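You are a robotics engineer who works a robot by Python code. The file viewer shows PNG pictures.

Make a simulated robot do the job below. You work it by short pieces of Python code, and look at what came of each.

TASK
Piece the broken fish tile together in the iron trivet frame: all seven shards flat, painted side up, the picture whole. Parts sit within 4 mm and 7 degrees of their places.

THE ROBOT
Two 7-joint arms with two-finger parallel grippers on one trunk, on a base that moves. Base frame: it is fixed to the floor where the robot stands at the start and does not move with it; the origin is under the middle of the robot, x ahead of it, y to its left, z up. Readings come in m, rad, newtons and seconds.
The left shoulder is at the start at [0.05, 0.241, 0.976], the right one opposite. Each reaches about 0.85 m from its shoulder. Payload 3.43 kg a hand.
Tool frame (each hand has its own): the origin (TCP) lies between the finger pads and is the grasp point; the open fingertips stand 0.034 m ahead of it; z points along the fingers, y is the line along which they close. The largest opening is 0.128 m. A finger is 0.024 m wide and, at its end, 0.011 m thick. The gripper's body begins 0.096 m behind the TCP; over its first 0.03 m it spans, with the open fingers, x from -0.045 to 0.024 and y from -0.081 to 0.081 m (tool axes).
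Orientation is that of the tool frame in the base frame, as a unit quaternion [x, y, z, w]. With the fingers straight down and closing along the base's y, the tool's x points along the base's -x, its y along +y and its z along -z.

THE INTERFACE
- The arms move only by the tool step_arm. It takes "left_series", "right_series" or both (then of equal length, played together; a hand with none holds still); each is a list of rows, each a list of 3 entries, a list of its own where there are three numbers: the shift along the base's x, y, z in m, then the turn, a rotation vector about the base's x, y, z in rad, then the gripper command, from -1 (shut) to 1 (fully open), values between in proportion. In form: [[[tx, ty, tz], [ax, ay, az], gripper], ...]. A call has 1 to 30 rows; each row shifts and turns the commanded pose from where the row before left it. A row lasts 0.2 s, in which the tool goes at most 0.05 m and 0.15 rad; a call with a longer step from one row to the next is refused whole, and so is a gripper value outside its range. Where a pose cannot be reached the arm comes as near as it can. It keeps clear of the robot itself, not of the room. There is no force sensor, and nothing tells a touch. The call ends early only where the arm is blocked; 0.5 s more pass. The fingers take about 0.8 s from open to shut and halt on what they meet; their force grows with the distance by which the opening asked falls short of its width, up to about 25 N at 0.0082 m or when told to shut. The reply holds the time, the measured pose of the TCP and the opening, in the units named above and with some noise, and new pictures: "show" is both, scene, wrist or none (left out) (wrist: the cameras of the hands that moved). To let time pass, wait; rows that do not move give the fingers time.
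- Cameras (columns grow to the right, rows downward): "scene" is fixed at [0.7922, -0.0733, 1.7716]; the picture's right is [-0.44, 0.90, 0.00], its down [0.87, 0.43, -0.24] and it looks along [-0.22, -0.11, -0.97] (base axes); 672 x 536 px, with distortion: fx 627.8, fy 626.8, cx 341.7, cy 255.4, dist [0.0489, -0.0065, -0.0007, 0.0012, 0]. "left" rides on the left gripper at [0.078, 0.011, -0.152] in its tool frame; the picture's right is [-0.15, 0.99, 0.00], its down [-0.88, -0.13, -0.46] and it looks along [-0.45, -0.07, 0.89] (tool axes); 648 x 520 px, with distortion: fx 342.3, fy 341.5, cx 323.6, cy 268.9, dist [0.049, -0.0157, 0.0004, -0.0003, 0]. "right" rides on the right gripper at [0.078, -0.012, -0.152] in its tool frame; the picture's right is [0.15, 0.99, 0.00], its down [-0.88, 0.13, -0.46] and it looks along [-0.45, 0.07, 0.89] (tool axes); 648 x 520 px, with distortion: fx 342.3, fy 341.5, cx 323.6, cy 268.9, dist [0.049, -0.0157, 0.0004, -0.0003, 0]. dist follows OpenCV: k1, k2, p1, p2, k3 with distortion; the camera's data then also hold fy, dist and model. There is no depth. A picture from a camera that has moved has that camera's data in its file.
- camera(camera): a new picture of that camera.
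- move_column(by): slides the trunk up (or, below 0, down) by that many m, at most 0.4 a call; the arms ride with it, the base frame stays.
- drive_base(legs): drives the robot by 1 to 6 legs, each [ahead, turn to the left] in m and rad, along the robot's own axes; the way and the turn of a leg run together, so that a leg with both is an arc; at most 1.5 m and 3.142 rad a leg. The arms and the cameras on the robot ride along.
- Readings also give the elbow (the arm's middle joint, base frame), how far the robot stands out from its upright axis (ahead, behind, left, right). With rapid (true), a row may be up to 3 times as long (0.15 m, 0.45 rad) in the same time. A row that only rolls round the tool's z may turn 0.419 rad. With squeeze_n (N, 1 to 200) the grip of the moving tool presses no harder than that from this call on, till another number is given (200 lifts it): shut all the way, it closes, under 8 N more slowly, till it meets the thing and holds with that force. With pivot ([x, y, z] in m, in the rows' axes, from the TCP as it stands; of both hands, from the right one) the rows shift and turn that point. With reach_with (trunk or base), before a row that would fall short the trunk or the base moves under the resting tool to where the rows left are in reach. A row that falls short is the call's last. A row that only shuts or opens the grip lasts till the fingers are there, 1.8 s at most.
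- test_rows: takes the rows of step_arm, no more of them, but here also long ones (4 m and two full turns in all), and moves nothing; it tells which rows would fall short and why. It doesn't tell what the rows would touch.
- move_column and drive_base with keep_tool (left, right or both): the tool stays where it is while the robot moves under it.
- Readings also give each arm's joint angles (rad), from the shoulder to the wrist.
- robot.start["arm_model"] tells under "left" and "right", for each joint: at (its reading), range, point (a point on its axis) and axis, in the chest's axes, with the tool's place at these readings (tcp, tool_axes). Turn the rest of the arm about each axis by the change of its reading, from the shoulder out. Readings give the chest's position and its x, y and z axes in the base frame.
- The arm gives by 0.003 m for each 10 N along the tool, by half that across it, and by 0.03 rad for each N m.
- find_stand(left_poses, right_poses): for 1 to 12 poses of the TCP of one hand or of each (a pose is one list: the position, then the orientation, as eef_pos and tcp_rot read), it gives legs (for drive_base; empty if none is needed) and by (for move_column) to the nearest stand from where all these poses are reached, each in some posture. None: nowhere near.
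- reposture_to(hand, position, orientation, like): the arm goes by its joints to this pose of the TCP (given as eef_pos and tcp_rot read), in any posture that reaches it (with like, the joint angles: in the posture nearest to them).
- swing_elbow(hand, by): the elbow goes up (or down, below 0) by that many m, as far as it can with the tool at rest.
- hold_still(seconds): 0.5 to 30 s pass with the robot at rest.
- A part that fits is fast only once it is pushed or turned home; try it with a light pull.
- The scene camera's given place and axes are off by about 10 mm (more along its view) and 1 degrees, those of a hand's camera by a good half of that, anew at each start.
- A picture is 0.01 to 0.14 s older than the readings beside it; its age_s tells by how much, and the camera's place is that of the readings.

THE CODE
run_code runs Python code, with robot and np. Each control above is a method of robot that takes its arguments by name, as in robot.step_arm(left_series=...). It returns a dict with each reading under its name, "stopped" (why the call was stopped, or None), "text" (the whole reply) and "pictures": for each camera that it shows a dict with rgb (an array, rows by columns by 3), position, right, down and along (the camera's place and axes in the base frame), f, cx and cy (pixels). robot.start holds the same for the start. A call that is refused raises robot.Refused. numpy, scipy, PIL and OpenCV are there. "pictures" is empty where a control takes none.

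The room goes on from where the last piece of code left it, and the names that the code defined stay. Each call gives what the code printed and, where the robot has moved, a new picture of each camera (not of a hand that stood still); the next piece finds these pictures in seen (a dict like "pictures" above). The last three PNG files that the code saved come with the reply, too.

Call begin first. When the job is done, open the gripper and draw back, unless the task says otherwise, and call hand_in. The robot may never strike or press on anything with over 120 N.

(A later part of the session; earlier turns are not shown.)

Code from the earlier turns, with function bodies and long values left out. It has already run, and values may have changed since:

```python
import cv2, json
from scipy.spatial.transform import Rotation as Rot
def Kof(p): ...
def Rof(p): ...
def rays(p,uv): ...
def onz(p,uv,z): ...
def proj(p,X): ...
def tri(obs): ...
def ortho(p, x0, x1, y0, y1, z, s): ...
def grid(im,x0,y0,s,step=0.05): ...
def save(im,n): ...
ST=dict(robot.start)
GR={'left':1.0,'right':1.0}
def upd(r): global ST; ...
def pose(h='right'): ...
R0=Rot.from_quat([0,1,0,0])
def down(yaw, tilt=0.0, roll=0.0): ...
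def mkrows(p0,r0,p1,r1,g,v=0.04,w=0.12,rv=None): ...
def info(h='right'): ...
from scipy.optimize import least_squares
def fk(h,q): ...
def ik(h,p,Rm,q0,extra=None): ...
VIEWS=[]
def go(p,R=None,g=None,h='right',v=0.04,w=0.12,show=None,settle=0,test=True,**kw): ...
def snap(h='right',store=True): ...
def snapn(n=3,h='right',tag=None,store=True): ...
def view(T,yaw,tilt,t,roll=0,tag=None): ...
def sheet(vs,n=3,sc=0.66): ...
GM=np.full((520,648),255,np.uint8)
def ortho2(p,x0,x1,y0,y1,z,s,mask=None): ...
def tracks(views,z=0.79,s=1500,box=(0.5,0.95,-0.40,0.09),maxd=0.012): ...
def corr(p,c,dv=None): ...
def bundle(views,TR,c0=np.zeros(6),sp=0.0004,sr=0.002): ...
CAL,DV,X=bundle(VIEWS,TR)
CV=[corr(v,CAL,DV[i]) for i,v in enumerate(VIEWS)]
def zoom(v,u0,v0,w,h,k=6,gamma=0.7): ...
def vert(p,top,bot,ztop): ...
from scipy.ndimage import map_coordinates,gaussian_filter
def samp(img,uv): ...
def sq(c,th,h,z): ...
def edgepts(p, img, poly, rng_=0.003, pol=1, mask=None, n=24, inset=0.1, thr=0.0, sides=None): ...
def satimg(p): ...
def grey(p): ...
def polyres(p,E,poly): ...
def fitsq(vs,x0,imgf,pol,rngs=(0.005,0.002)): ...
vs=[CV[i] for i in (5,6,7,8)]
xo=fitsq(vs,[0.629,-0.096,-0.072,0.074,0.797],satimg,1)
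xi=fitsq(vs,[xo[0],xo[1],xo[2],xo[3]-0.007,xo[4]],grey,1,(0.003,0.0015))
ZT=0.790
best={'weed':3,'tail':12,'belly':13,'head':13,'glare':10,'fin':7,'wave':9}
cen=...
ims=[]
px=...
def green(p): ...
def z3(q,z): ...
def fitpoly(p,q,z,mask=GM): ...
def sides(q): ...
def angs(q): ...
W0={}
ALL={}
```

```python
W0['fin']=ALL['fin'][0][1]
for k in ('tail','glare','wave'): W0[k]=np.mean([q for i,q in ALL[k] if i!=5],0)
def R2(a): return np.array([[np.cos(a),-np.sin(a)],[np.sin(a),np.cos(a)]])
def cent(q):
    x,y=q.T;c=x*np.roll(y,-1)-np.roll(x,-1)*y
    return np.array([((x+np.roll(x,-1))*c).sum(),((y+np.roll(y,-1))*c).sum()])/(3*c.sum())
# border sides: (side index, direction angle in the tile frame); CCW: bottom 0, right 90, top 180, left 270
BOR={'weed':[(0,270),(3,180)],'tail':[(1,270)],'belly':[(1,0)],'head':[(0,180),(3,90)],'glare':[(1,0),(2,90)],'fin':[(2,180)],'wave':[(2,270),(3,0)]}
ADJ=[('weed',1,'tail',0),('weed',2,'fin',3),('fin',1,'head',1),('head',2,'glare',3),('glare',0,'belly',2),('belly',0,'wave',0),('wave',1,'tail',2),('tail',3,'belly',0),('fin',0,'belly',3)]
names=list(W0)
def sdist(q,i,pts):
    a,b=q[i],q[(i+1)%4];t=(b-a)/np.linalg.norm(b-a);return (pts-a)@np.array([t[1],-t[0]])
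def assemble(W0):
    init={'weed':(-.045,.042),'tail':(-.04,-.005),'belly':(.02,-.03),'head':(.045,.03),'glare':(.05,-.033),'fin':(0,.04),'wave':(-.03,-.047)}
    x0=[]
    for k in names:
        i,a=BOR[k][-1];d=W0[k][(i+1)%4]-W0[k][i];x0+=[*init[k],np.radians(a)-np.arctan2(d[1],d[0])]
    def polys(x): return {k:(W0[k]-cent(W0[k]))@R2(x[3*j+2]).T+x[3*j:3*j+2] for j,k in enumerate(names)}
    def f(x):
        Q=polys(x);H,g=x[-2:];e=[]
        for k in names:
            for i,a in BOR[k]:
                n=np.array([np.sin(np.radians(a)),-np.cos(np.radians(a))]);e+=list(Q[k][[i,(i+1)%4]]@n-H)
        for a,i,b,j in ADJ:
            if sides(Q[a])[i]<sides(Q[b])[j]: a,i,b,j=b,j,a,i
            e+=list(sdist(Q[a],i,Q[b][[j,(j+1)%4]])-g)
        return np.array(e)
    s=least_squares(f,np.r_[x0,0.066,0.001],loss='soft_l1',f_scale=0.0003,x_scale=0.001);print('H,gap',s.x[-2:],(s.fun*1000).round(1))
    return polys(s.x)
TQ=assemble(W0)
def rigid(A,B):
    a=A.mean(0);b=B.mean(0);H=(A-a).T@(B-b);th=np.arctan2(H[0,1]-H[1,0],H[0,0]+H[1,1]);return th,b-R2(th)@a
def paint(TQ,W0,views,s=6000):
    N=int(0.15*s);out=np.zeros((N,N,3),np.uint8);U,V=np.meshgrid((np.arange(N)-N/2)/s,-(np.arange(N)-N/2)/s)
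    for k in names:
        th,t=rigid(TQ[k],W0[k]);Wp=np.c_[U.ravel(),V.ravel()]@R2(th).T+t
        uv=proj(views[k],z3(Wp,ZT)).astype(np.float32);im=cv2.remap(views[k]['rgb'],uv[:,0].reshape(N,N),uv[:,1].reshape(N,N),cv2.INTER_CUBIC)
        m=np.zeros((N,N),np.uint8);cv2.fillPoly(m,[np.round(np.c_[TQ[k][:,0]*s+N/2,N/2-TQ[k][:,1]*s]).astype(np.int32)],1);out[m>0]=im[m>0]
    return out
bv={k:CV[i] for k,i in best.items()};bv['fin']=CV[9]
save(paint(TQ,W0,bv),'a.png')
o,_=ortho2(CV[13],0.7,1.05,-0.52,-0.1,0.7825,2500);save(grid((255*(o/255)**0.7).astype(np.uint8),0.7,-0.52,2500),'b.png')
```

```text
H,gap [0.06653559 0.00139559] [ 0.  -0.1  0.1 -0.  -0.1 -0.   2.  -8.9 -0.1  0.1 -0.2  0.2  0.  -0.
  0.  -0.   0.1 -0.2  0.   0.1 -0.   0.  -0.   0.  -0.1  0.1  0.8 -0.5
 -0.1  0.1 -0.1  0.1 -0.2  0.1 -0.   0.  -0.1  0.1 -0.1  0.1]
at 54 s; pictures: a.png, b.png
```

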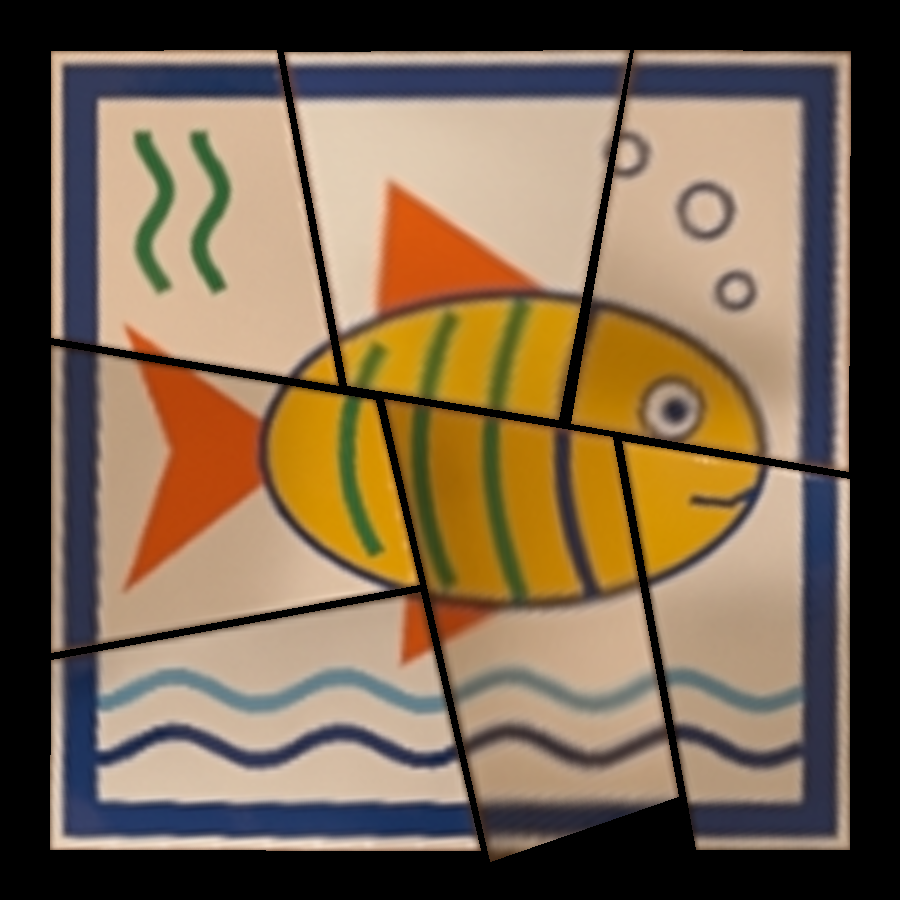

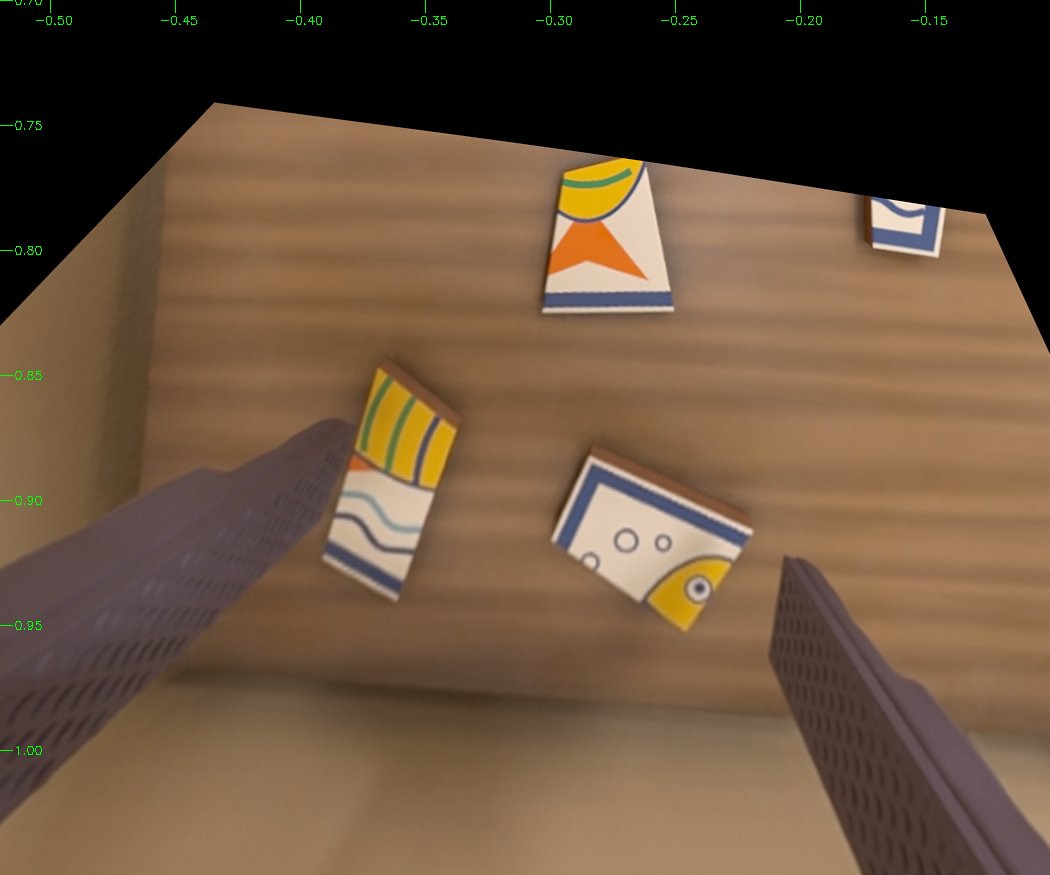

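```python
tc=np.array([v['tcp'][1].inv().apply(v['position']-v['tcp'][0]) for v in VIEWS]);print(tc.mean(0),tc.std(0))
Rc=Rot.from_matrix(np.array([v['tcp'][1].as_matrix().T@Rof(v) for v in VIEWS]));print((Rc*Rc.mean().inv()).as_rotvec().std(0))
TC=tc.mean(0);RC=Rc.mean().as_matrix()
CT=TC+RC@CAL[:3];CR=RC@Rot.from_rotvec(CAL[3:]).as_matrix();print(CT,CR)
def gw(w): return float(np.clip(2*w/0.128-1,-1,1))
go([0.76,-0.16,0.90],down(0));go([0.76,-0.08,0.83],down(0),g=gw(0.04),settle=2);info()
def row(d,rv=(0,0,0),g=None,h='right',n=1,**kw):
    if g is None:g=GR[h]
    GR[h]=g
    return upd(robot.step_arm(**{h+'_series':[[[float(a)/n for a in d],[float(a)/n for a in rv],float(g)]]*n},**kw))
for i in range(6):
    upd(robot.hold_still(seconds=0.5));p,R=pose();print(p,(R*R0.inv()).as_rotvec().round(4),ST['right_gripper_width'])
```

```text
[ 0.07786302 -0.01100256 -0.15260884] [0.00045648 0.00105576 0.0006328 ]
[0.00127454 0.00137228 0.00114821]
[ 0.07489457 -0.01219899 -0.15521853] [[ 0.15013571 -0.88011412 -0.45039804]
 [ 0.98866447  0.13302885  0.06961236]
 [-0.00135089 -0.45574385  0.89010995]]
right t 56.0 p [ 0.7615 -0.0786  0.8304] eul [-0.12  0.34 -0.23] w 0.04 elbow [0.515, -0.2444, 1.1006] q [1.58, 0.679, -1.695, 1.347, 1.604, -1.463, 0.663] out [0.598, 0.28, 0.395, 0.486]
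[ 0.7616 -0.0785  0.8307] [-0.002  0.004 -0.002] 0.04
[ 0.7616 -0.0787  0.8307] [-0.002  0.004 -0.002] 0.04
[ 0.7615 -0.0787  0.8307] [-0.002  0.004 -0.002] 0.04
[ 0.7615 -0.0787  0.8307] [-0.002  0.004 -0.002] 0.04
[ 0.7615 -0.0786  0.8307] [-0.002  0.004 -0.002] 0.04
[ 0.7615 -0.0786  0.8307] [-0.002  0.004 -0.002] 0.04
at 59 s; pictures: scene, right
```

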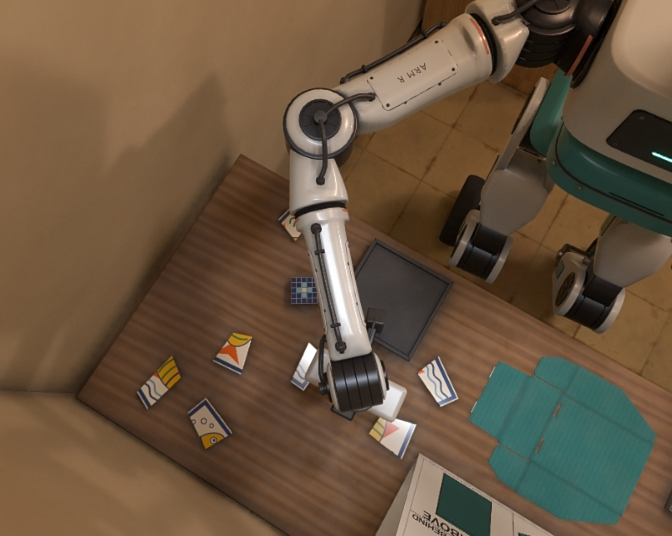

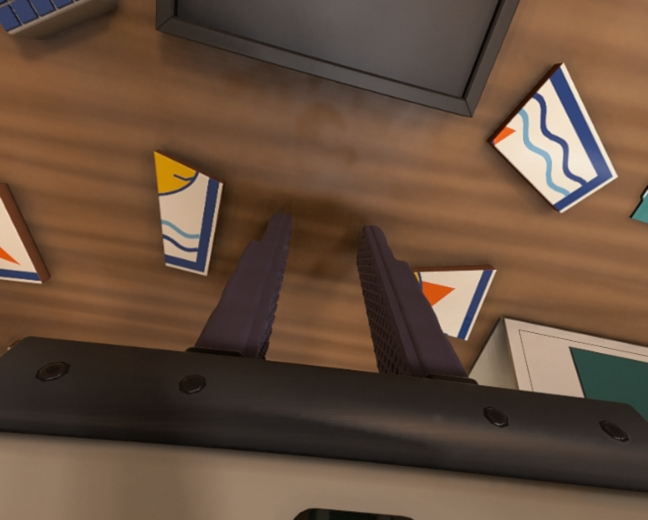

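```python
print((tc*1000).round(1))
row([0,0,-0.008]);z0=pose()[0][2];print(pose()[0])
for i in range(1,13):
    row([0,0,-0.001]);p,R=pose();print(i,p,round((p[2]-(z0-0.001*i))*1000,1),(R*R0.inv()).as_rotvec().round(4),ST['t'],ST['chest position'])
    if p[2]-(z0-0.001*i)>0.002: break
vt=snapn(1,store=False);save(zoom(vt,240,180,170,130,6),'a.png')
row([0,0,0.01]);print(pose()[0],z0-0.001*i+0.01)
```

```text
[[  77.4   -9.5 -153.1]
 [  77.3  -11.2 -152.3]
 [  78.4  -10.5 -152.7]
 [  78.1  -10.5 -152.8]
 [  77.1   -9.3 -151.9]
 [  78.5  -11.5 -153.7]
 [  78.6  -10.5 -152.5]
 [  78.2  -11.  -154.1]
 [  77.6  -13.4 -152.1]
 [  77.9  -11.7 -152.1]
 [  77.6  -10.6 -152.2]
 [  77.7  -10.4 -152.7]
 [  78.1  -12.5 -152.3]
 [  77.5  -11.5 -152. ]]
[ 0.7596 -0.0789  0.8214]
1 [ 0.7593 -0.0783  0.8206] 0.2 [-0.002  0.004 -0.002] 60.1 [0.2124, 0.1775, 1.0995]
2 [ 0.7593 -0.0784  0.8205] 1.1 [-0.002  0.004 -0.002] 60.4 [0.2124, 0.1775, 1.0995]
3 [ 0.7591 -0.0795  0.8216] 3.2 [-0.002  0.006 -0.002] 60.8 [0.2125, 0.1774, 1.0995]
[ 0.7603 -0.079   0.8284] 0.8284
at 61 s; pictures: scene, a.png
```

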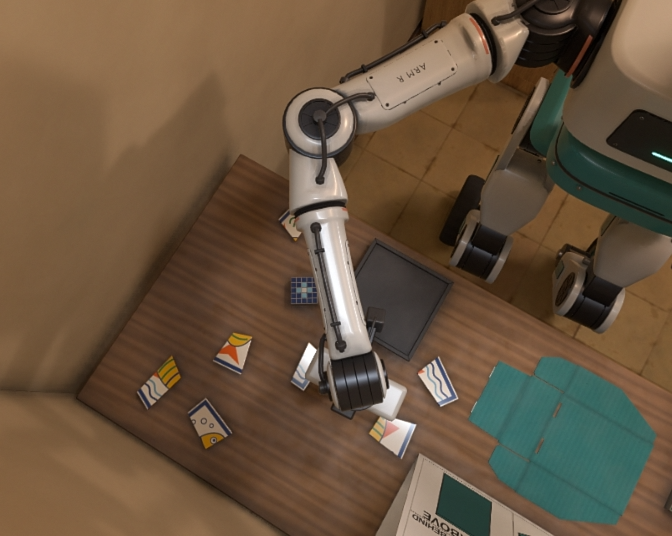

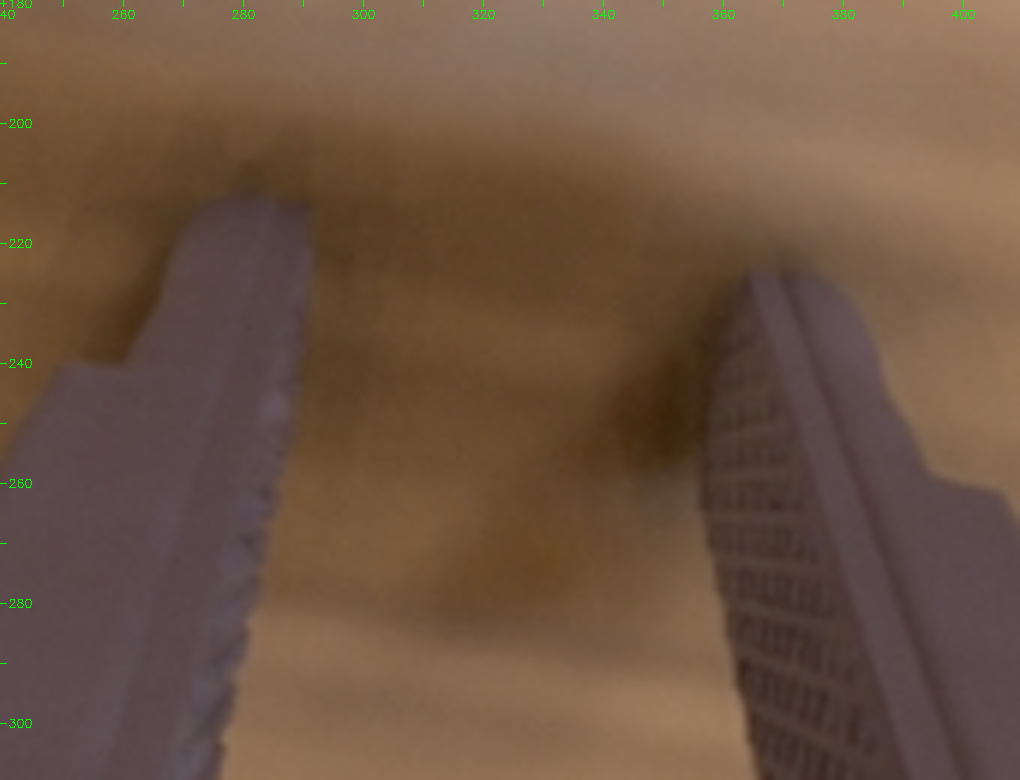

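```python
def toolcam(p):
    q=dict(p);q['position']=CT;q['right'],q['down'],q['along']=CR.T;return q
tcam=toolcam(vt)
def ony(p,uv,y):
    d=rays(p,uv)[0];o=p['position'];return o+d*(y-o[1])/d[1]
for uv,y in [((212.5,203.5),-0.064),((439.5,235.5),0.064),((213.5,241),-0.064),((427.5,270),0.064),((356,261),0.02)]: print(uv,ony(tcam,uv,y).round(4),onz(tcam,uv,0.034).round(4))
for a,b,w in [((212.5,203.5),(439.5,235.5),0.128),((213.5,241),(427.5,270),0.128),((291.5,213),(364.7,224.5),0.04)]:
    for z in (0.030,0.034,0.038): A=onz(tcam,[a,b],z);print(w,z,A.round(4).tolist(),(A[1,1]-A[0,1]).round(4))
def snapc(n=1,h='right'):
    return corr(snapn(n,h,store=False),CAL)
def campose(p,polys,mask=None,iters=(0.003,0.0015),free=6):
    # refine the camera against known shard outlines
    d=np.zeros(6);g=green(p)
    for rg_ in iters:
        q=corr(p,np.zeros(6),d);Es=[edgepts(q,g,po,rg_,-1,mask,n=20,inset=0.08,thr=1.5) for po in polys]
        s=least_squares(lambda d:np.r_[np.concatenate([polyres(corr(p,np.zeros(6),d),E,po) for E,po in zip(Es,polys)])/0.0001,d[:3]/0.002,d[3:]/0.003],d,loss='soft_l1',x_scale=0.001);d=s.x
    return corr(p,np.zeros(6),d),d
L=[z3(W0[k],ZT) for k in ('glare','wave')]
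for i in range(14):
    row([0,0,-0.001]);row([0,0,0]);v=snapc();q,d=campose(v,L)
    tip=q['position']+Rof(q)@CR.T@(np.array([0,0,0.034])-CT)
    print(i,round(0.8284-0.001*(i+1),4),pose()[0],'cam z',v['position'][2].round(4),'vis tip',tip.round(4))
    if pose()[0][2]-(0.8284-0.001*(i+1))>0.0035: break
row([0,0,0.015])
```

```text
(212.5, 203.5) [ 0.0124 -0.064   0.0292] [[ 0.0107 -0.0653  0.034 ]]
(439.5, 235.5) [0.0134 0.064  0.0274] [[0.0112 0.0667 0.034 ]]
(213.5, 241) [-0.011  -0.064   0.0314] [[-0.0122 -0.0647  0.034 ]]
(427.5, 270) [-0.0093  0.064   0.0283] [[-0.012   0.0664  0.034 ]]
(356, 261) [-0.0087  0.02    0.0259] [[-0.0125  0.0214  0.034 ]]
0.128 0.03 [[0.0121, -0.0642, 0.03], [0.0126, 0.0651, 0.03]] 0.1293
0.128 0.034 [[0.0107, -0.0653, 0.034], [0.0112, 0.0667, 0.034]] 0.1321
0.128 0.038 [[0.0094, -0.0665, 0.038], [0.0099, 0.0684, 0.038]] 0.1349
0.128 0.03 [[-0.0103, -0.0636, 0.03], [-0.0101, 0.0647, 0.03]] 0.1283
0.128 0.034 [[-0.0122, -0.0647, 0.034], [-0.012, 0.0664, 0.034]] 0.1311
0.128 0.038 [[-0.014, -0.0658, 0.038], [-0.0138, 0.068, 0.038]] 0.1339
0.04 0.03 [[0.0133, -0.0208, 0.03], [0.0128, 0.0212, 0.03]] 0.0419
0.04 0.034 [[0.012, -0.021, 0.034], [0.0115, 0.0219, 0.034]] 0.0428
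0.04 0.038 [[0.0107, -0.0211, 0.038], [0.0101, 0.0226, 0.038]] 0.0437
0 0.8274 [ 0.76   -0.0775  0.8287] cam z 0.9827 vis tip [ 0.7597 -0.078   0.7939]
1 0.8264 [ 0.7598 -0.078   0.8274] cam z 0.9832 vis tip [ 0.7596 -0.078   0.7928]
2 0.8254 [ 0.7588 -0.0777  0.8256] cam z 0.9808 vis tip [ 0.7596 -0.078   0.7918]
3 0.8244 [ 0.7605 -0.0789  0.8254] cam z 0.9804 vis tip [ 0.7599 -0.0784  0.7913]
4 0.8234 [ 0.7605 -0.078   0.824 ] cam z 0.9793 vis tip [ 0.7599 -0.0784  0.7903]
5 0.8224 [ 0.7594 -0.0782  0.8228] cam z 0.979 vis tip [ 0.7598 -0.0784  0.7892]
6 0.8214 [ 0.7601 -0.0777  0.8227] cam z 0.977 vis tip [ 0.7598 -0.0784  0.7881]
7 0.8204 [ 0.7603 -0.0774  0.8212] cam z 0.9774 vis tip [ 0.7598 -0.0784  0.787 ]
8 0.8194 [ 0.761  -0.0785  0.8199] cam z 0.9764 vis tip [ 0.7597 -0.0784  0.786 ]
9 0.8184 [ 0.76   -0.0794  0.8199] cam z 0.9737 vis tip [ 0.7597 -0.0784  0.7849]
10 0.8174 [ 0.7599 -0.0779  0.8182] cam z 0.9731 vis tip [ 0.7597 -0.0783  0.7839]
11 0.8164 [ 0.7599 -0.0778  0.8182] cam z 0.9731 vis tip [ 0.7597 -0.0783  0.7839]
12 0.8154 [ 0.7598 -0.0784  0.8175] cam z 0.9735 vis tip [ 0.7597 -0.0783  0.7829]
13 0.8144 [ 0.7606 -0.079   0.8166] cam z 0.9723 vis tip [ 0.7597 -0.0783  0.7818]
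at 73 s; pictures: scene
```

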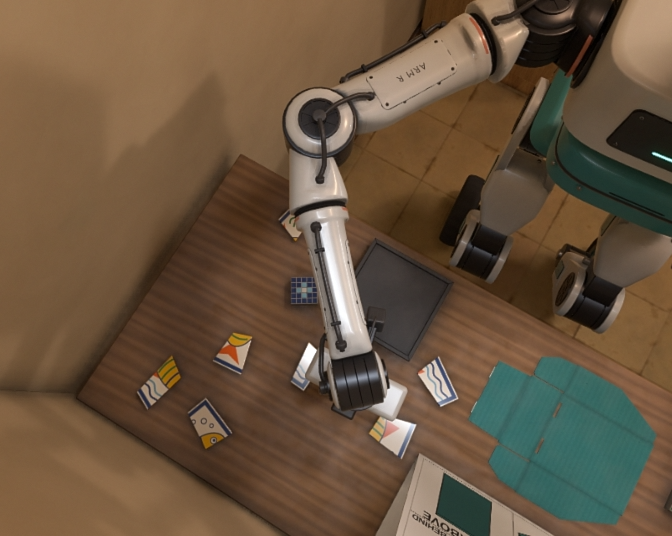

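```python
row([0,0,-0.012]);zc=0.8144+0.003
for i in range(10):
    row([0,0,-0.001]);row([0,0,0]);zc-=0.001;v=snapc();q,d=campose(v,L)
    tip=q['position']+Rof(q)@CR.T@(np.array([0,0,0.034])-CT)
    print(i,round(zc,4),pose()[0],'cam z',v['position'][2].round(4),'vis tip',tip.round(4),ST['right_joint angles'])
    if tip[2]+0.034-zc>0.0042: break
vt=v;save(zoom(vt,240,180,170,130,6),'a.png')
row([0,0,0.015])
```

```text
0 0.8164 [ 0.7594 -0.0781  0.8164] cam z 0.9725 vis tip [ 0.7592 -0.0778  0.7829] [1.546, 0.682, -1.681, 1.353, 1.581, -1.449, 0.667]
1 0.8154 [ 0.76   -0.0783  0.8159] cam z 0.9716 vis tip [ 0.7592 -0.0778  0.7818] [1.545, 0.681, -1.681, 1.351, 1.58, -1.447, 0.667]
2 0.8144 [ 0.7599 -0.0771  0.816 ] cam z 0.9704 vis tip [ 0.7592 -0.0777  0.7807] [1.543, 0.681, -1.681, 1.351, 1.58, -1.445, 0.667]
3 0.8134 [ 0.7598 -0.0779  0.8131] cam z 0.9688 vis tip [ 0.7591 -0.0777  0.7798] [1.541, 0.681, -1.681, 1.351, 1.578, -1.443, 0.667]
4 0.8124 [ 0.7598 -0.0779  0.813 ] cam z 0.9687 vis tip [ 0.7591 -0.0777  0.7798] [1.539, 0.682, -1.681, 1.351, 1.578, -1.442, 0.667]
5 0.8114 [ 0.7598 -0.0779  0.813 ] cam z 0.9688 vis tip [ 0.7591 -0.0777  0.7797] [1.539, 0.682, -1.681, 1.351, 1.576, -1.442, 0.667]
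6 0.8104 [ 0.7597 -0.0779  0.813 ] cam z 0.9687 vis tip [ 0.7591 -0.0777  0.7797] [1.539, 0.682, -1.679, 1.353, 1.576, -1.442, 0.667]
7 0.8094 [ 0.7597 -0.0779  0.813 ] cam z 0.9687 vis tip [ 0.7591 -0.0777  0.7797] [1.538, 0.682, -1.679, 1.353, 1.574, -1.44, 0.667]
at 81 s; pictures: scene, right, a.png
```

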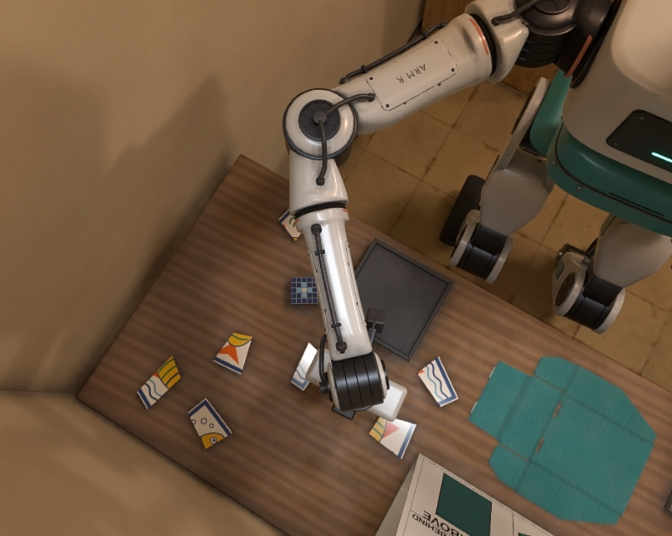

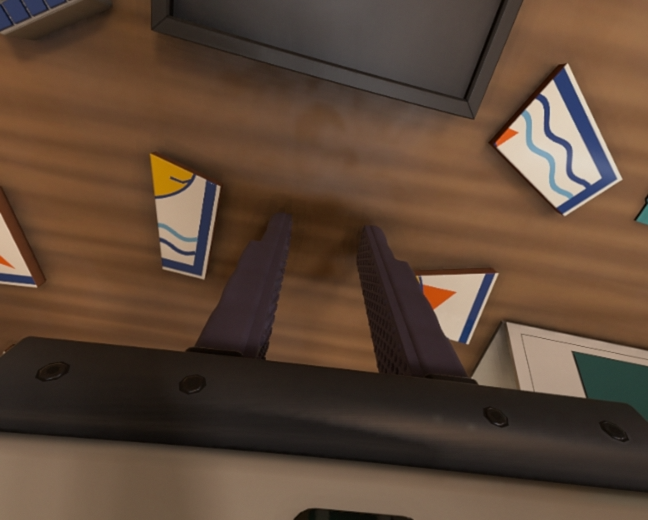

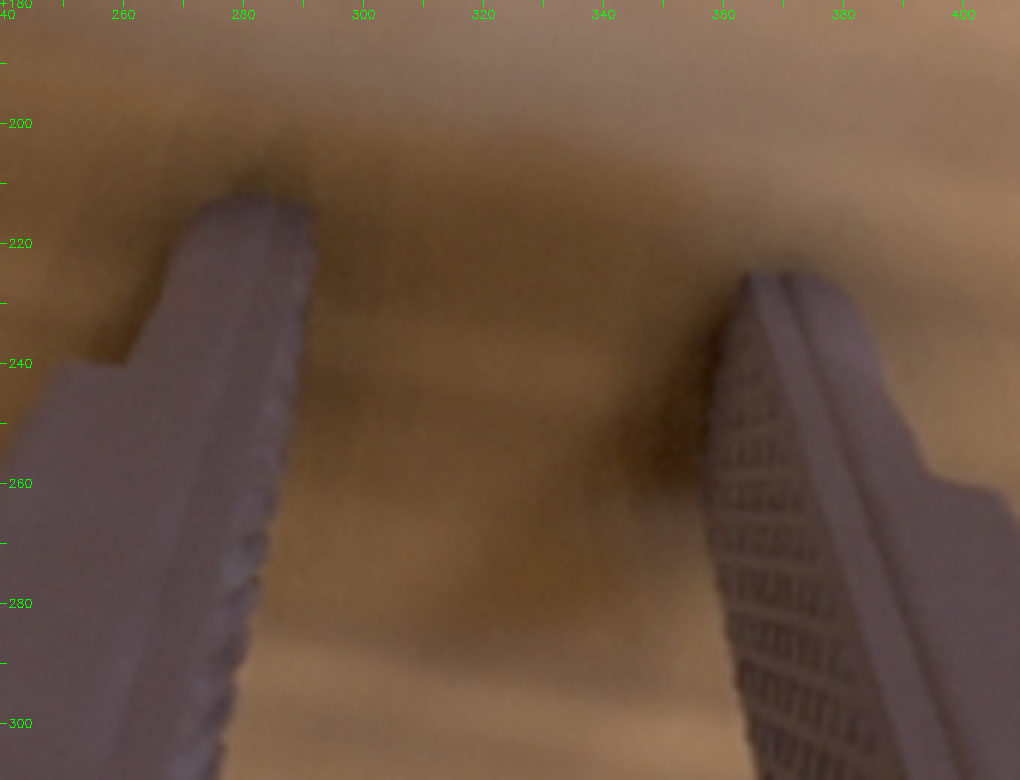

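```python
TIP=0.0313;TOFF=np.array([0.0005,0.0004,TIP]);TH=0.0075
# belly outline: refit by hand-picked corners
c=cen['belly'];W0['belly']=np.array([[c[0]-0.05+v/4000,c[1]-0.05+u/4000] for u,v in px['belly']])
q,n,e=fitpoly(CV[13],W0['belly'],ZT,mask=None);print(n,sides(q),angs(q),sides(W0['belly']),angs(W0['belly']))
W0['belly']=q
TQ=assemble(W0)
TCEN={k:cent(TQ[k]) for k in names};LOC={k:TQ[k]-TCEN[k] for k in names}
def fmask(p,w=None):
    if w is None:w=p['w']
    tcm=toolcam(p);m=np.full((520,648),255,np.uint8)
    for s in (-1,1):
        for zs in ([(0.0325,0.0125),(0.008,0.015)],[(0.012,0.0205),(-0.07,0.023)]):
            pts=[[x,s*(w/2+y)+0.0004,z] for z,t in zs for x in (-0.0125,0.0138) for y in (-0.0003,t)]
            cv2.fillConvexPoly(m,cv2.convexHull(np.round(proj(tcm,pts)).astype(np.int32)),0)
    cv2.fillPoly(m,[np.array([(0,330),(648,395),(648,520),(0,520)],np.int32)],0)
    return m
def inobj(p,R,t):
    q=dict(p);q['position']=R.T@(p['position']-t);q['right'],q['down'],q['along']=(R.T@Rof(p)).T;return q
def fitobj(p,R,t,groups,sig=(0.01,0.01,0.001,0.004,0.004,0.2),iters=(0.003,0.0015,0.0015),mask=None):
    # groups: (poly3d, image, polarity, thr, sides or None); returns object pose in p's coordinates
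    d=np.zeros(6);sig=np.array(sig)
    def po(d): return Rot.from_rotvec(d[3:]).as_matrix()@R,t+d[:3]
    for rg_ in iters:
        q=inobj(p,*po(d));Es=[edgepts(q,g[1],g[0],min(rg_,g[5]) if len(g)>5 else rg_,g[2],mask,n=30,inset=0.06,thr=g[3],sides=g[4]) for g in groups]
        def f(d):
            q=inobj(p,*po(d));r=np.concatenate([polyres(q,E,g[0]) for E,g in zip(Es,groups)])/0.00012
            return np.r_[np.sign(r)*np.sqrt(np.log1p(r*r))*0.7,d/sig]
        s=least_squares(f,d,x_scale=0.001);d=s.x
    q=inobj(p,*po(d));res=[polyres(q,E,g[0]) for E,g in zip(Es,groups)]
    cnt=[np.bincount([e[0] for e,r_ in zip(E,r) if abs(r_)<0.0003],minlength=4).tolist() for E,r in zip(Es,res)]
    return (*po(d),dict(cnt=cnt,med=round(float(np.median(np.abs(np.concatenate(res))))*1000,3)))
def Rz(a): return Rot.from_euler('z',a).as_matrix()
def yawof(R): return np.arctan2(R[1,0],R[0,0])
SP={}
for k in names:
    th,t=rigid(LOC[k],W0[k]);SP[k]=(Rz(th),np.r_[t,ZT])
def fitshard(p,k,R,t,mask=None,**kw):
    if mask is None: mask=fmask(p)
    return fitobj(p,R,t,[(z3(LOC[k],0),green(p),-1,1.5,None)],mask=mask,**kw)
HO=0.0745;HI=0.068;ZR=0.8012
def fitframe(p,R,t,mask=None,**kw):
    if mask is None: mask=fmask(p)
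    c=inobj(p,R,t)['position'];o=sq([0,0],0,HO,0)
    sil=[k for k,dd in enumerate([-c[1],c[0],c[1],-c[0]]) if dd<HO];non=[k for k in range(4) if k not in sil]
    g=[(o,satimg(p),1,1.0,sil)]
    if non:g.append((o,grey(p),-1,0.5,non,0.002))
    return fitobj(p,R,t,g,mask=mask,**kw)
def overlay(p,polys,box=None,k=3,mask=None,gamma=0.75):
    uv=[proj(p,np.concatenate([np.linspace(P_[i],P_[(i+1)%len(P_)],8) for i in range(len(P_))])) for P_ in polys]
    if box is None:
        a=np.concatenate(uv);lo=np.maximum(a.min(0)-25,0).astype(int);hi=np.minimum(a.max(0)+25,[648,400]).astype(int);box=(*lo,*(hi-lo))
    im=zoom(p,*box,k=k,gamma=gamma)
    for u in uv: cv2.polylines(im,[np.round(((u-box[:2]+0.5)*k-0.5)*16).astype(np.int32)],True,(0,255,0),1,cv2.LINE_AA,4)
    if mask is not None:
        for c in cv2.findContours(255-mask,cv2.RETR_LIST,cv2.CHAIN_APPROX_SIMPLE)[0]: cv2.polylines(im,[((c[:,0]-box[:2]+0.5)*k).astype(np.int32)],True,(255,0,255),1)
    return im
def wp(k,R,t): return z3(LOC[k],0)@R.T+t
def gripdef(k,i,j,off=0.):
    q=LOC[k];ti=q[(i+1)%4]-q[i];tj=q[j]-q[(j+1)%4];ti/=np.linalg.norm(ti);tj/=np.linalg.norm(tj)
    a=(ti+tj)/np.linalg.norm(ti+tj);c=np.array([-a[1],a[0]])
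    def span(s):
        o=[]
        for m in (i,j):
            A,B=q[m],q[(m+1)%4];f=(s-A@a)/((B-A)@a);o.append((A+f*(B-A))@c)
        return o
    if abs(np.diff(span(0.01))[0])<abs(np.diff(span(0))[0]): a=-a;c=-c
    sp=span(off);return dict(a=a,c=c,cen=a*(off-0.012)+c*np.mean(sp),w=abs(sp[1]-sp[0]),half=np.degrees(np.arccos(ti@tj))/2)
GD={'wave':gripdef('wave',1,3,0.004),'weed':gripdef('weed',1,3,0.003),'head':gripdef('head',0,2,0.003),'glare':gripdef('glare',0,2,0.004),'tail':gripdef('tail',0,2,0.002),'fin':gripdef('fin',1,3,0.002),'belly':gripdef('belly',0,2,0.008)}
s=6000;im=paint(TQ,W0,bv)
def tp_(q): return np.round(np.c_[q[:,0]*s+450,450-q[:,1]*s]).astype(np.int32)
for k,g in GD.items():
    for sg in (-1,1):
        q=np.array([TCEN[k]+g['cen']+g['a']*x+g['c']*sg*(g['w']/2+y) for x,y in [(-.012,0),(.012,0),(.012,.011),(-.012,.011)]]);cv2.polylines(im,[tp_(q)],True,(0,255,0),2)
    cv2.circle(im,tuple(map(int,tp_(TCEN[k][None])[0])),5,(255,0,255),-1)
    ya=np.degrees(yawof(SP[k][0]));aa=np.degrees(np.arctan2(g['a'][1],g['a'][0]))
    print(k,'w',round(g['w'],4),'half',round(g['half'],1),'pick yaw',round((ya+aa+180)%360-180),'place yaw upright',round((aa-94.6+180)%360-180))
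save(im,'a.png')
v=snapc();R,t,inf=fitshard(v,'glare',*SP['glare']);print(t,inf,SP['glare'][1]);save(overlay(v,[wp('glare',R,t)],(100,100,500,300),2,fmask(v)),'b.png')
```

```text
[25 16 29 24] [0.07894657 0.03277646 0.06070191 0.03856954] [ 67.32001185  83.96379087  98.86177773 109.85441954] [0.0764109  0.03281101 0.06380488 0.03845939] [ 68.4013377   92.58758024  90.0906578  108.92042426]
H,gap [0.06656986 0.00147398] [ 0.1 -0.1  0.1 -0.  -0.   0.   1.9 -8.8 -0.1  0.1 -0.2  0.2  0.   0.
 -0.  -0.   0.1 -0.1 -0.   0.   0.   0.  -0.1  0.  -0.1  0.1  0.7 -0.6
 -0.   0.   0.   0.  -0.1  0.1 -0.  -0.  -0.   0.1 -0.1  0.1]
wave w 0.0385 half 5.2 pick yaw -126 place yaw upright -89
weed w 0.0518 half 4.8 pick yaw 68 place yaw upright -99
head w 0.0668 half 4.7 pick yaw 151 place yaw upright -100
glare w 0.0324 half 5.1 pick yaw 177 place yaw upright 1
tail w 0.0424 half 10.0 pick yaw 1 place yaw upright 86
fin w 0.0479 half 10.7 pick yaw 90 place yaw upright -5
belly w 0.0346 half 1.4 pick yaw 162 place yaw upright 7
[ 0.76361525 -0.16050542  0.79005182] {'cnt': [[25, 30, 30, 29]], 'med': 0.033} [ 0.76380577 -0.15987775  0.79      ]
at 81 s; pictures: a.png, b.png
```

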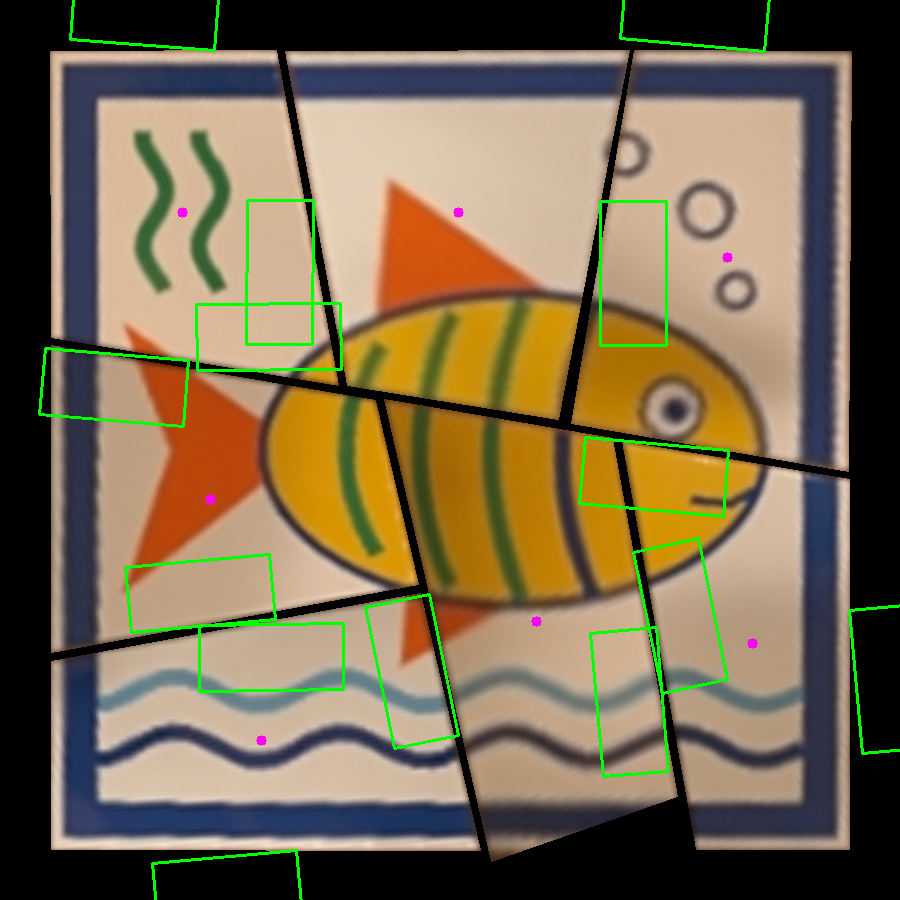

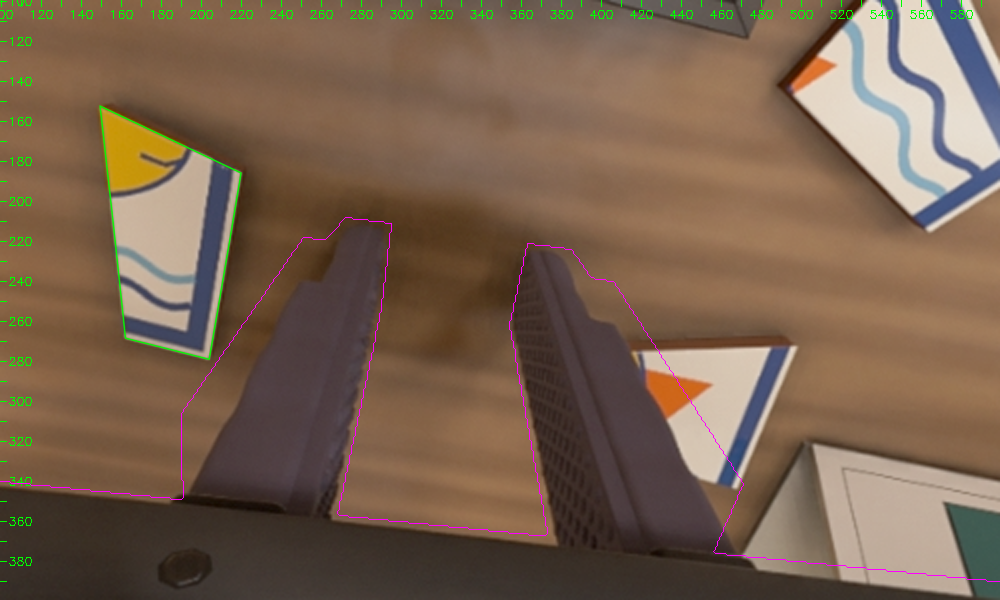

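```python
b=np.array([(380,368),(323,558),(398,600),(459,428)])/2500.
b=onz(CV[13],proj(CV[13],np.c_[0.7+b[:,1],-0.52+b[:,0],np.full(4,0.7825)]),ZT)[:,:2]
q,n,e=fitpoly(CV[13],b,ZT,mask=None);print(n,sides(q),angs(q));W0['belly']=q
TQ=assemble(W0);TCEN={k:cent(TQ[k]) for k in names};LOC={k:TQ[k]-TCEN[k] for k in names}
for k in names:
    th,t=rigid(LOC[k],W0[k]);SP[k]=(Rz(th),np.r_[t,ZT])
GD['belly']=gripdef('belly',0,2,0.009)
def fmask(p,w=None):
    if w is None:w=p['w']
    tcm=toolcam(p);m=np.full((520,648),255,np.uint8)
    for s in (-1,1):
        for zs in ([(0.0322,0.012),(0.0,0.0135)],[(0.002,0.018),(-0.09,0.0195)]):
            pts=[[x,s*(w/2+y)+0.0004,z] for z,t in zs for x in (-0.0122,0.0135) for y in (0.,t)]
            cv2.fillConvexPoly(m,cv2.convexHull(np.round(proj(tcm,pts)).astype(np.int32)),0)
    cv2.fillPoly(m,[np.array([(0,330),(648,395),(648,520),(0,520)],np.int32)],0)
    return m
def toolpose(p):
    R=Rof(p)@CR.T;return R,p['position']-R@CT
def grasppose(k,R,t,flip,dz):
    g=GD[k];a=R@np.r_[g['a'],0];Rt=down(np.arctan2(a[1],a[0])+(np.pi if flip else 0)).as_matrix()
    return Rt,t+R@np.r_[g['cen'],dz]-Rt@TOFF
def delta(p,Rt,tt):
    R,t=toolpose(p);return tt-t,Rot.from_matrix(Rt@R.T).as_rotvec()
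def nudge(d,rv,v=0.01):
    n=int(max(1,np.ceil(np.linalg.norm(d)/v),np.ceil(np.linalg.norm(rv)/0.1)))
    g=float(GR['right'])
    return upd(robot.step_arm(right_series=[[[float(a)/n for a in d],[float(a)/n for a in rv],g]]*n+[[[0,0,0],[0,0,0],g]]*2))
def curyaw():
    return yawof((pose()[1]*R0.inv()).as_matrix())
YAW=[0.]
def goyaw(p,yaw,g=None,v=0.03,w=0.12):
    # yaw is the unwrapped tool yaw
    p0,r0=pose();y0=curyaw();y0+=2*np.pi*np.round((YAW[0]-y0)/2/np.pi)
    n=int(max(1,np.ceil(abs(yaw-y0)/1.5)))
    for i in range(1,n+1):
        go(p0+(np.array(p)-p0)*i/n,down(y0+(yaw-y0)*i/n),g=g,v=v,w=w,settle=1 if i==n else 0);YAW[0]=y0+(yaw-y0)*i/n
def line_up(k,flip,dz,n=3,tol=0.0006):
    for i in range(n):
        v=snapc();R,t,inf=fitshard(v,k,*SP[k],sig=(0.01,0.01,0.001,0.002,0.002,0.2));SP[k]=(Rz(yawof(R)),np.r_[t[:2],ZT])
        Rt,tt=grasppose(k,R,t,flip,dz);d,rv=delta(v,Rt,tt);print(k,'t',t.round(4),inf,'d',(d*1000).round(1),'rv',rv.round(3))
        if np.abs(d).max()<tol and np.abs(rv).max()<0.006: break
        if i<n-1: nudge(d,rv)
    return v,R,t
def pads(p,w,z):
    R,t=toolpose(p);o=[]
    for s in(-1,1):
        q=np.array([[x,s*(w/2+y),0] for x,y in [(-.012,0),(.012,0),(.012,.011),(-.012,.011)]])+TOFF;q=q@R.T+t;q[:,2]=z;o.append(q)
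    return o
k='wave';Rt,tt=grasppose(k,*SP[k],True,0.012);yw=yawof(Rt@R0.as_matrix().T);print(tt,np.degrees(yw))
go(pose()[0]+[0,0,0.04],down(0));goyaw(tt+[0,0,0.03],yw,g=gw(GD[k]['w']+0.016));goyaw(tt,yw)
v,R,t=line_up(k,True,0.010);info()
save(overlay(v,[wp(k,R,t)]+pads(v,v['w'],ZT),k=5),'a.png')
```

```text
[25 30 28 24] [0.07723976 0.03299911 0.07002311 0.03858262] [ 67.33729647 103.24887536  79.60209215 109.81173602]
H,gap [0.06663661 0.0015303 ] [ 0.1 -0.1  0.1 -0.   0.   0.   0.   0.  -0.1  0.1 -0.2  0.2 -0.  -0.
  0.  -0.   0.2 -0.1 -0.  -0.   0.   0.  -0.   0.  -0.1  0.1  0.7 -0.6
 -0.   0.1  0.1 -0.1  0.   0.  -0.  -0.  -0.   0.  -0.1  0.1]
[0.70065179 0.04376829 0.8333    ] 54.43770340512379
wave t [0.6961 0.036  0.7908] {'cnt': [[25, 27, 30, 30]], 'med': 0.033} d [ 2.2 -0.2 -0.9] rv [ 0.001 -0.002 -0.001]
wave t [0.6952 0.0374 0.7901] {'cnt': [[25, 27, 30, 30]], 'med': 0.035} d [-0.2 -0.2  0.1] rv [ 0.002 -0.002 -0.   ]
right t 85.1 p [0.7015 0.0429 0.8316] eul [54.51  0.2   0.1 ] w 0.055 elbow [0.5383, -0.205, 1.0993] q [1.593, 0.534, -1.686, 1.6, 1.587, -1.47, 0.108] out [0.556, 0.28, 0.394, 0.446]
at 85 s; pictures: scene, right, a.png
```

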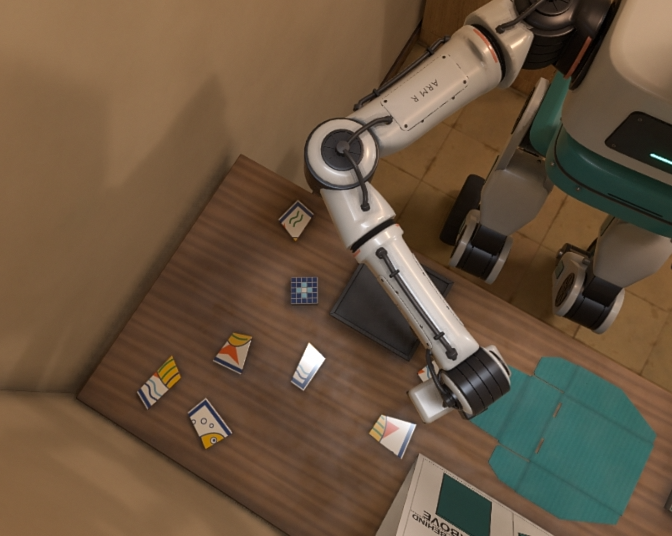

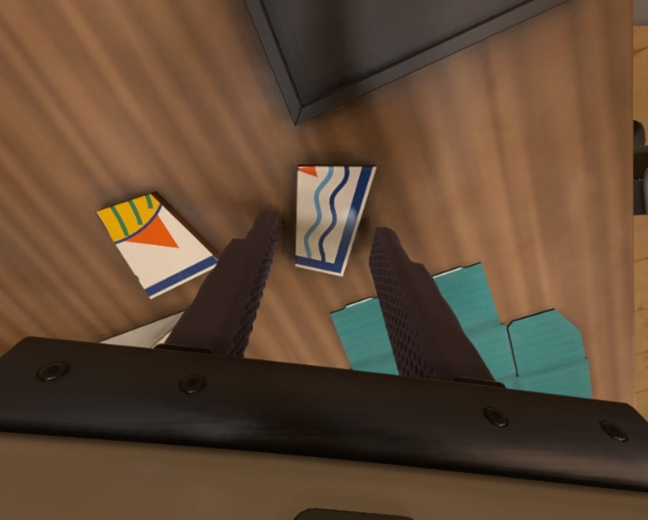

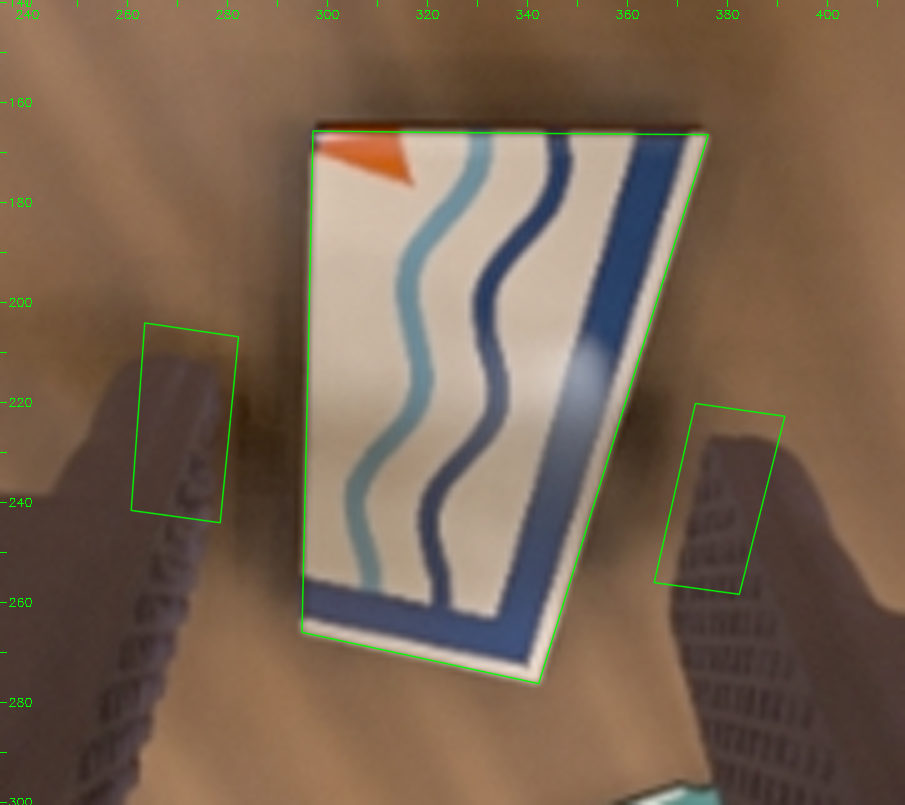

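```python
HAND={}
def inhand(k,v=None,init=None,sig=(0.003,0.002,0.002,0.03,0.05,0.1),iters=(0.002,0.0012,0.0012)):
    if v is None:v=snapc()
    R,t=HAND[k] if init is None else init
    m=cv2.erode(255-fmask(v),np.ones((5,5),np.uint8));m=255-m
    R,t,inf=fitshard(toolcam(v),k,R,t,mask=m,sig=sig,iters=iters);HAND[k]=(R,t)
    n=R[:,2];print(' in hand',k,'t',(t*1000).round(2),'tilt',(n[:2]).round(4),'yaw',round(np.degrees(np.arctan2(R[1,0],R[0,0])),2),inf,'w',v['w'])
    return v
def close_on(k,flip,depth=0.0045,F=10):
    row([0,0,-0.006],n=2);v,R,t=line_up(k,flip,0.004,n=1)
    d,rv=delta(v,*grasppose(k,R,t,flip,-depth));nudge(d,rv,v=0.004)
    v,R,t=line_up(k,flip,-depth,n=3,tol=0.0005)
    Rt,tt=toolpose(v);HAND[k]=(Rt.T@R,Rt.T@(t-tt));print(' before',(HAND[k][1]*1000).round(2),round(np.degrees(yawof(HAND[k][0])),2))
    row([0,0,0],g=-1,squeeze_n=F);upd(robot.hold_still(seconds=0.6));return inhand(k)
v=close_on('wave',True)
row([0,0,0.008],n=3);row([0,0,0],n=2);v=inhand('wave')
upd(robot.hold_still(seconds=3));v=inhand('wave')
save(overlay(toolcam(v),[wp('wave',*HAND['wave'])],k=5),'a.png')
```

```text
wave t [0.6954 0.0372 0.7899] {'cnt': [[26, 27, 30, 30]], 'med': 0.039} d [-1.  -0.8 -0.7] rv [ 0.003 -0.001 -0.001]
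wave t [0.6958 0.0355 0.791 ] {'cnt': [[28, 28, 30, 30]], 'med': 0.032} d [-0.6  0.1  1.6] rv [-0.001  0.007 -0.002]
wave t [0.6953 0.0364 0.7911] {'cnt': [[28, 27, 30, 30]], 'med': 0.038} d [-0.7 -0.  -0.6] rv [-0.003 -0.005  0.008]
wave t [0.696  0.0374 0.7905] {'cnt': [[28, 27, 30, 30]], 'med': 0.028} d [ 0.5 -0.1 -0.3] rv [ 0.004 -0.001 -0.001]
 before [ 8.22  0.44 27.17] 5.26
 in hand wave t [ 8.19  0.58 27.27] tilt [0.0048 0.0008] yaw 5.32 {'cnt': [[25, 19, 30, 22]], 'med': 0.027} w 0.0374
 in hand wave t [ 8.17  0.58 27.28] tilt [0.0041 0.0002] yaw 5.3 {'cnt': [[24, 19, 30, 21]], 'med': 0.03} w 0.0374
 in hand wave t [ 8.17  0.57 27.3 ] tilt [0.004  0.0006] yaw 5.32 {'cnt': [[25, 19, 30, 21]], 'med': 0.031} w 0.0374
at 95 s; pictures: scene, right, a.png
```

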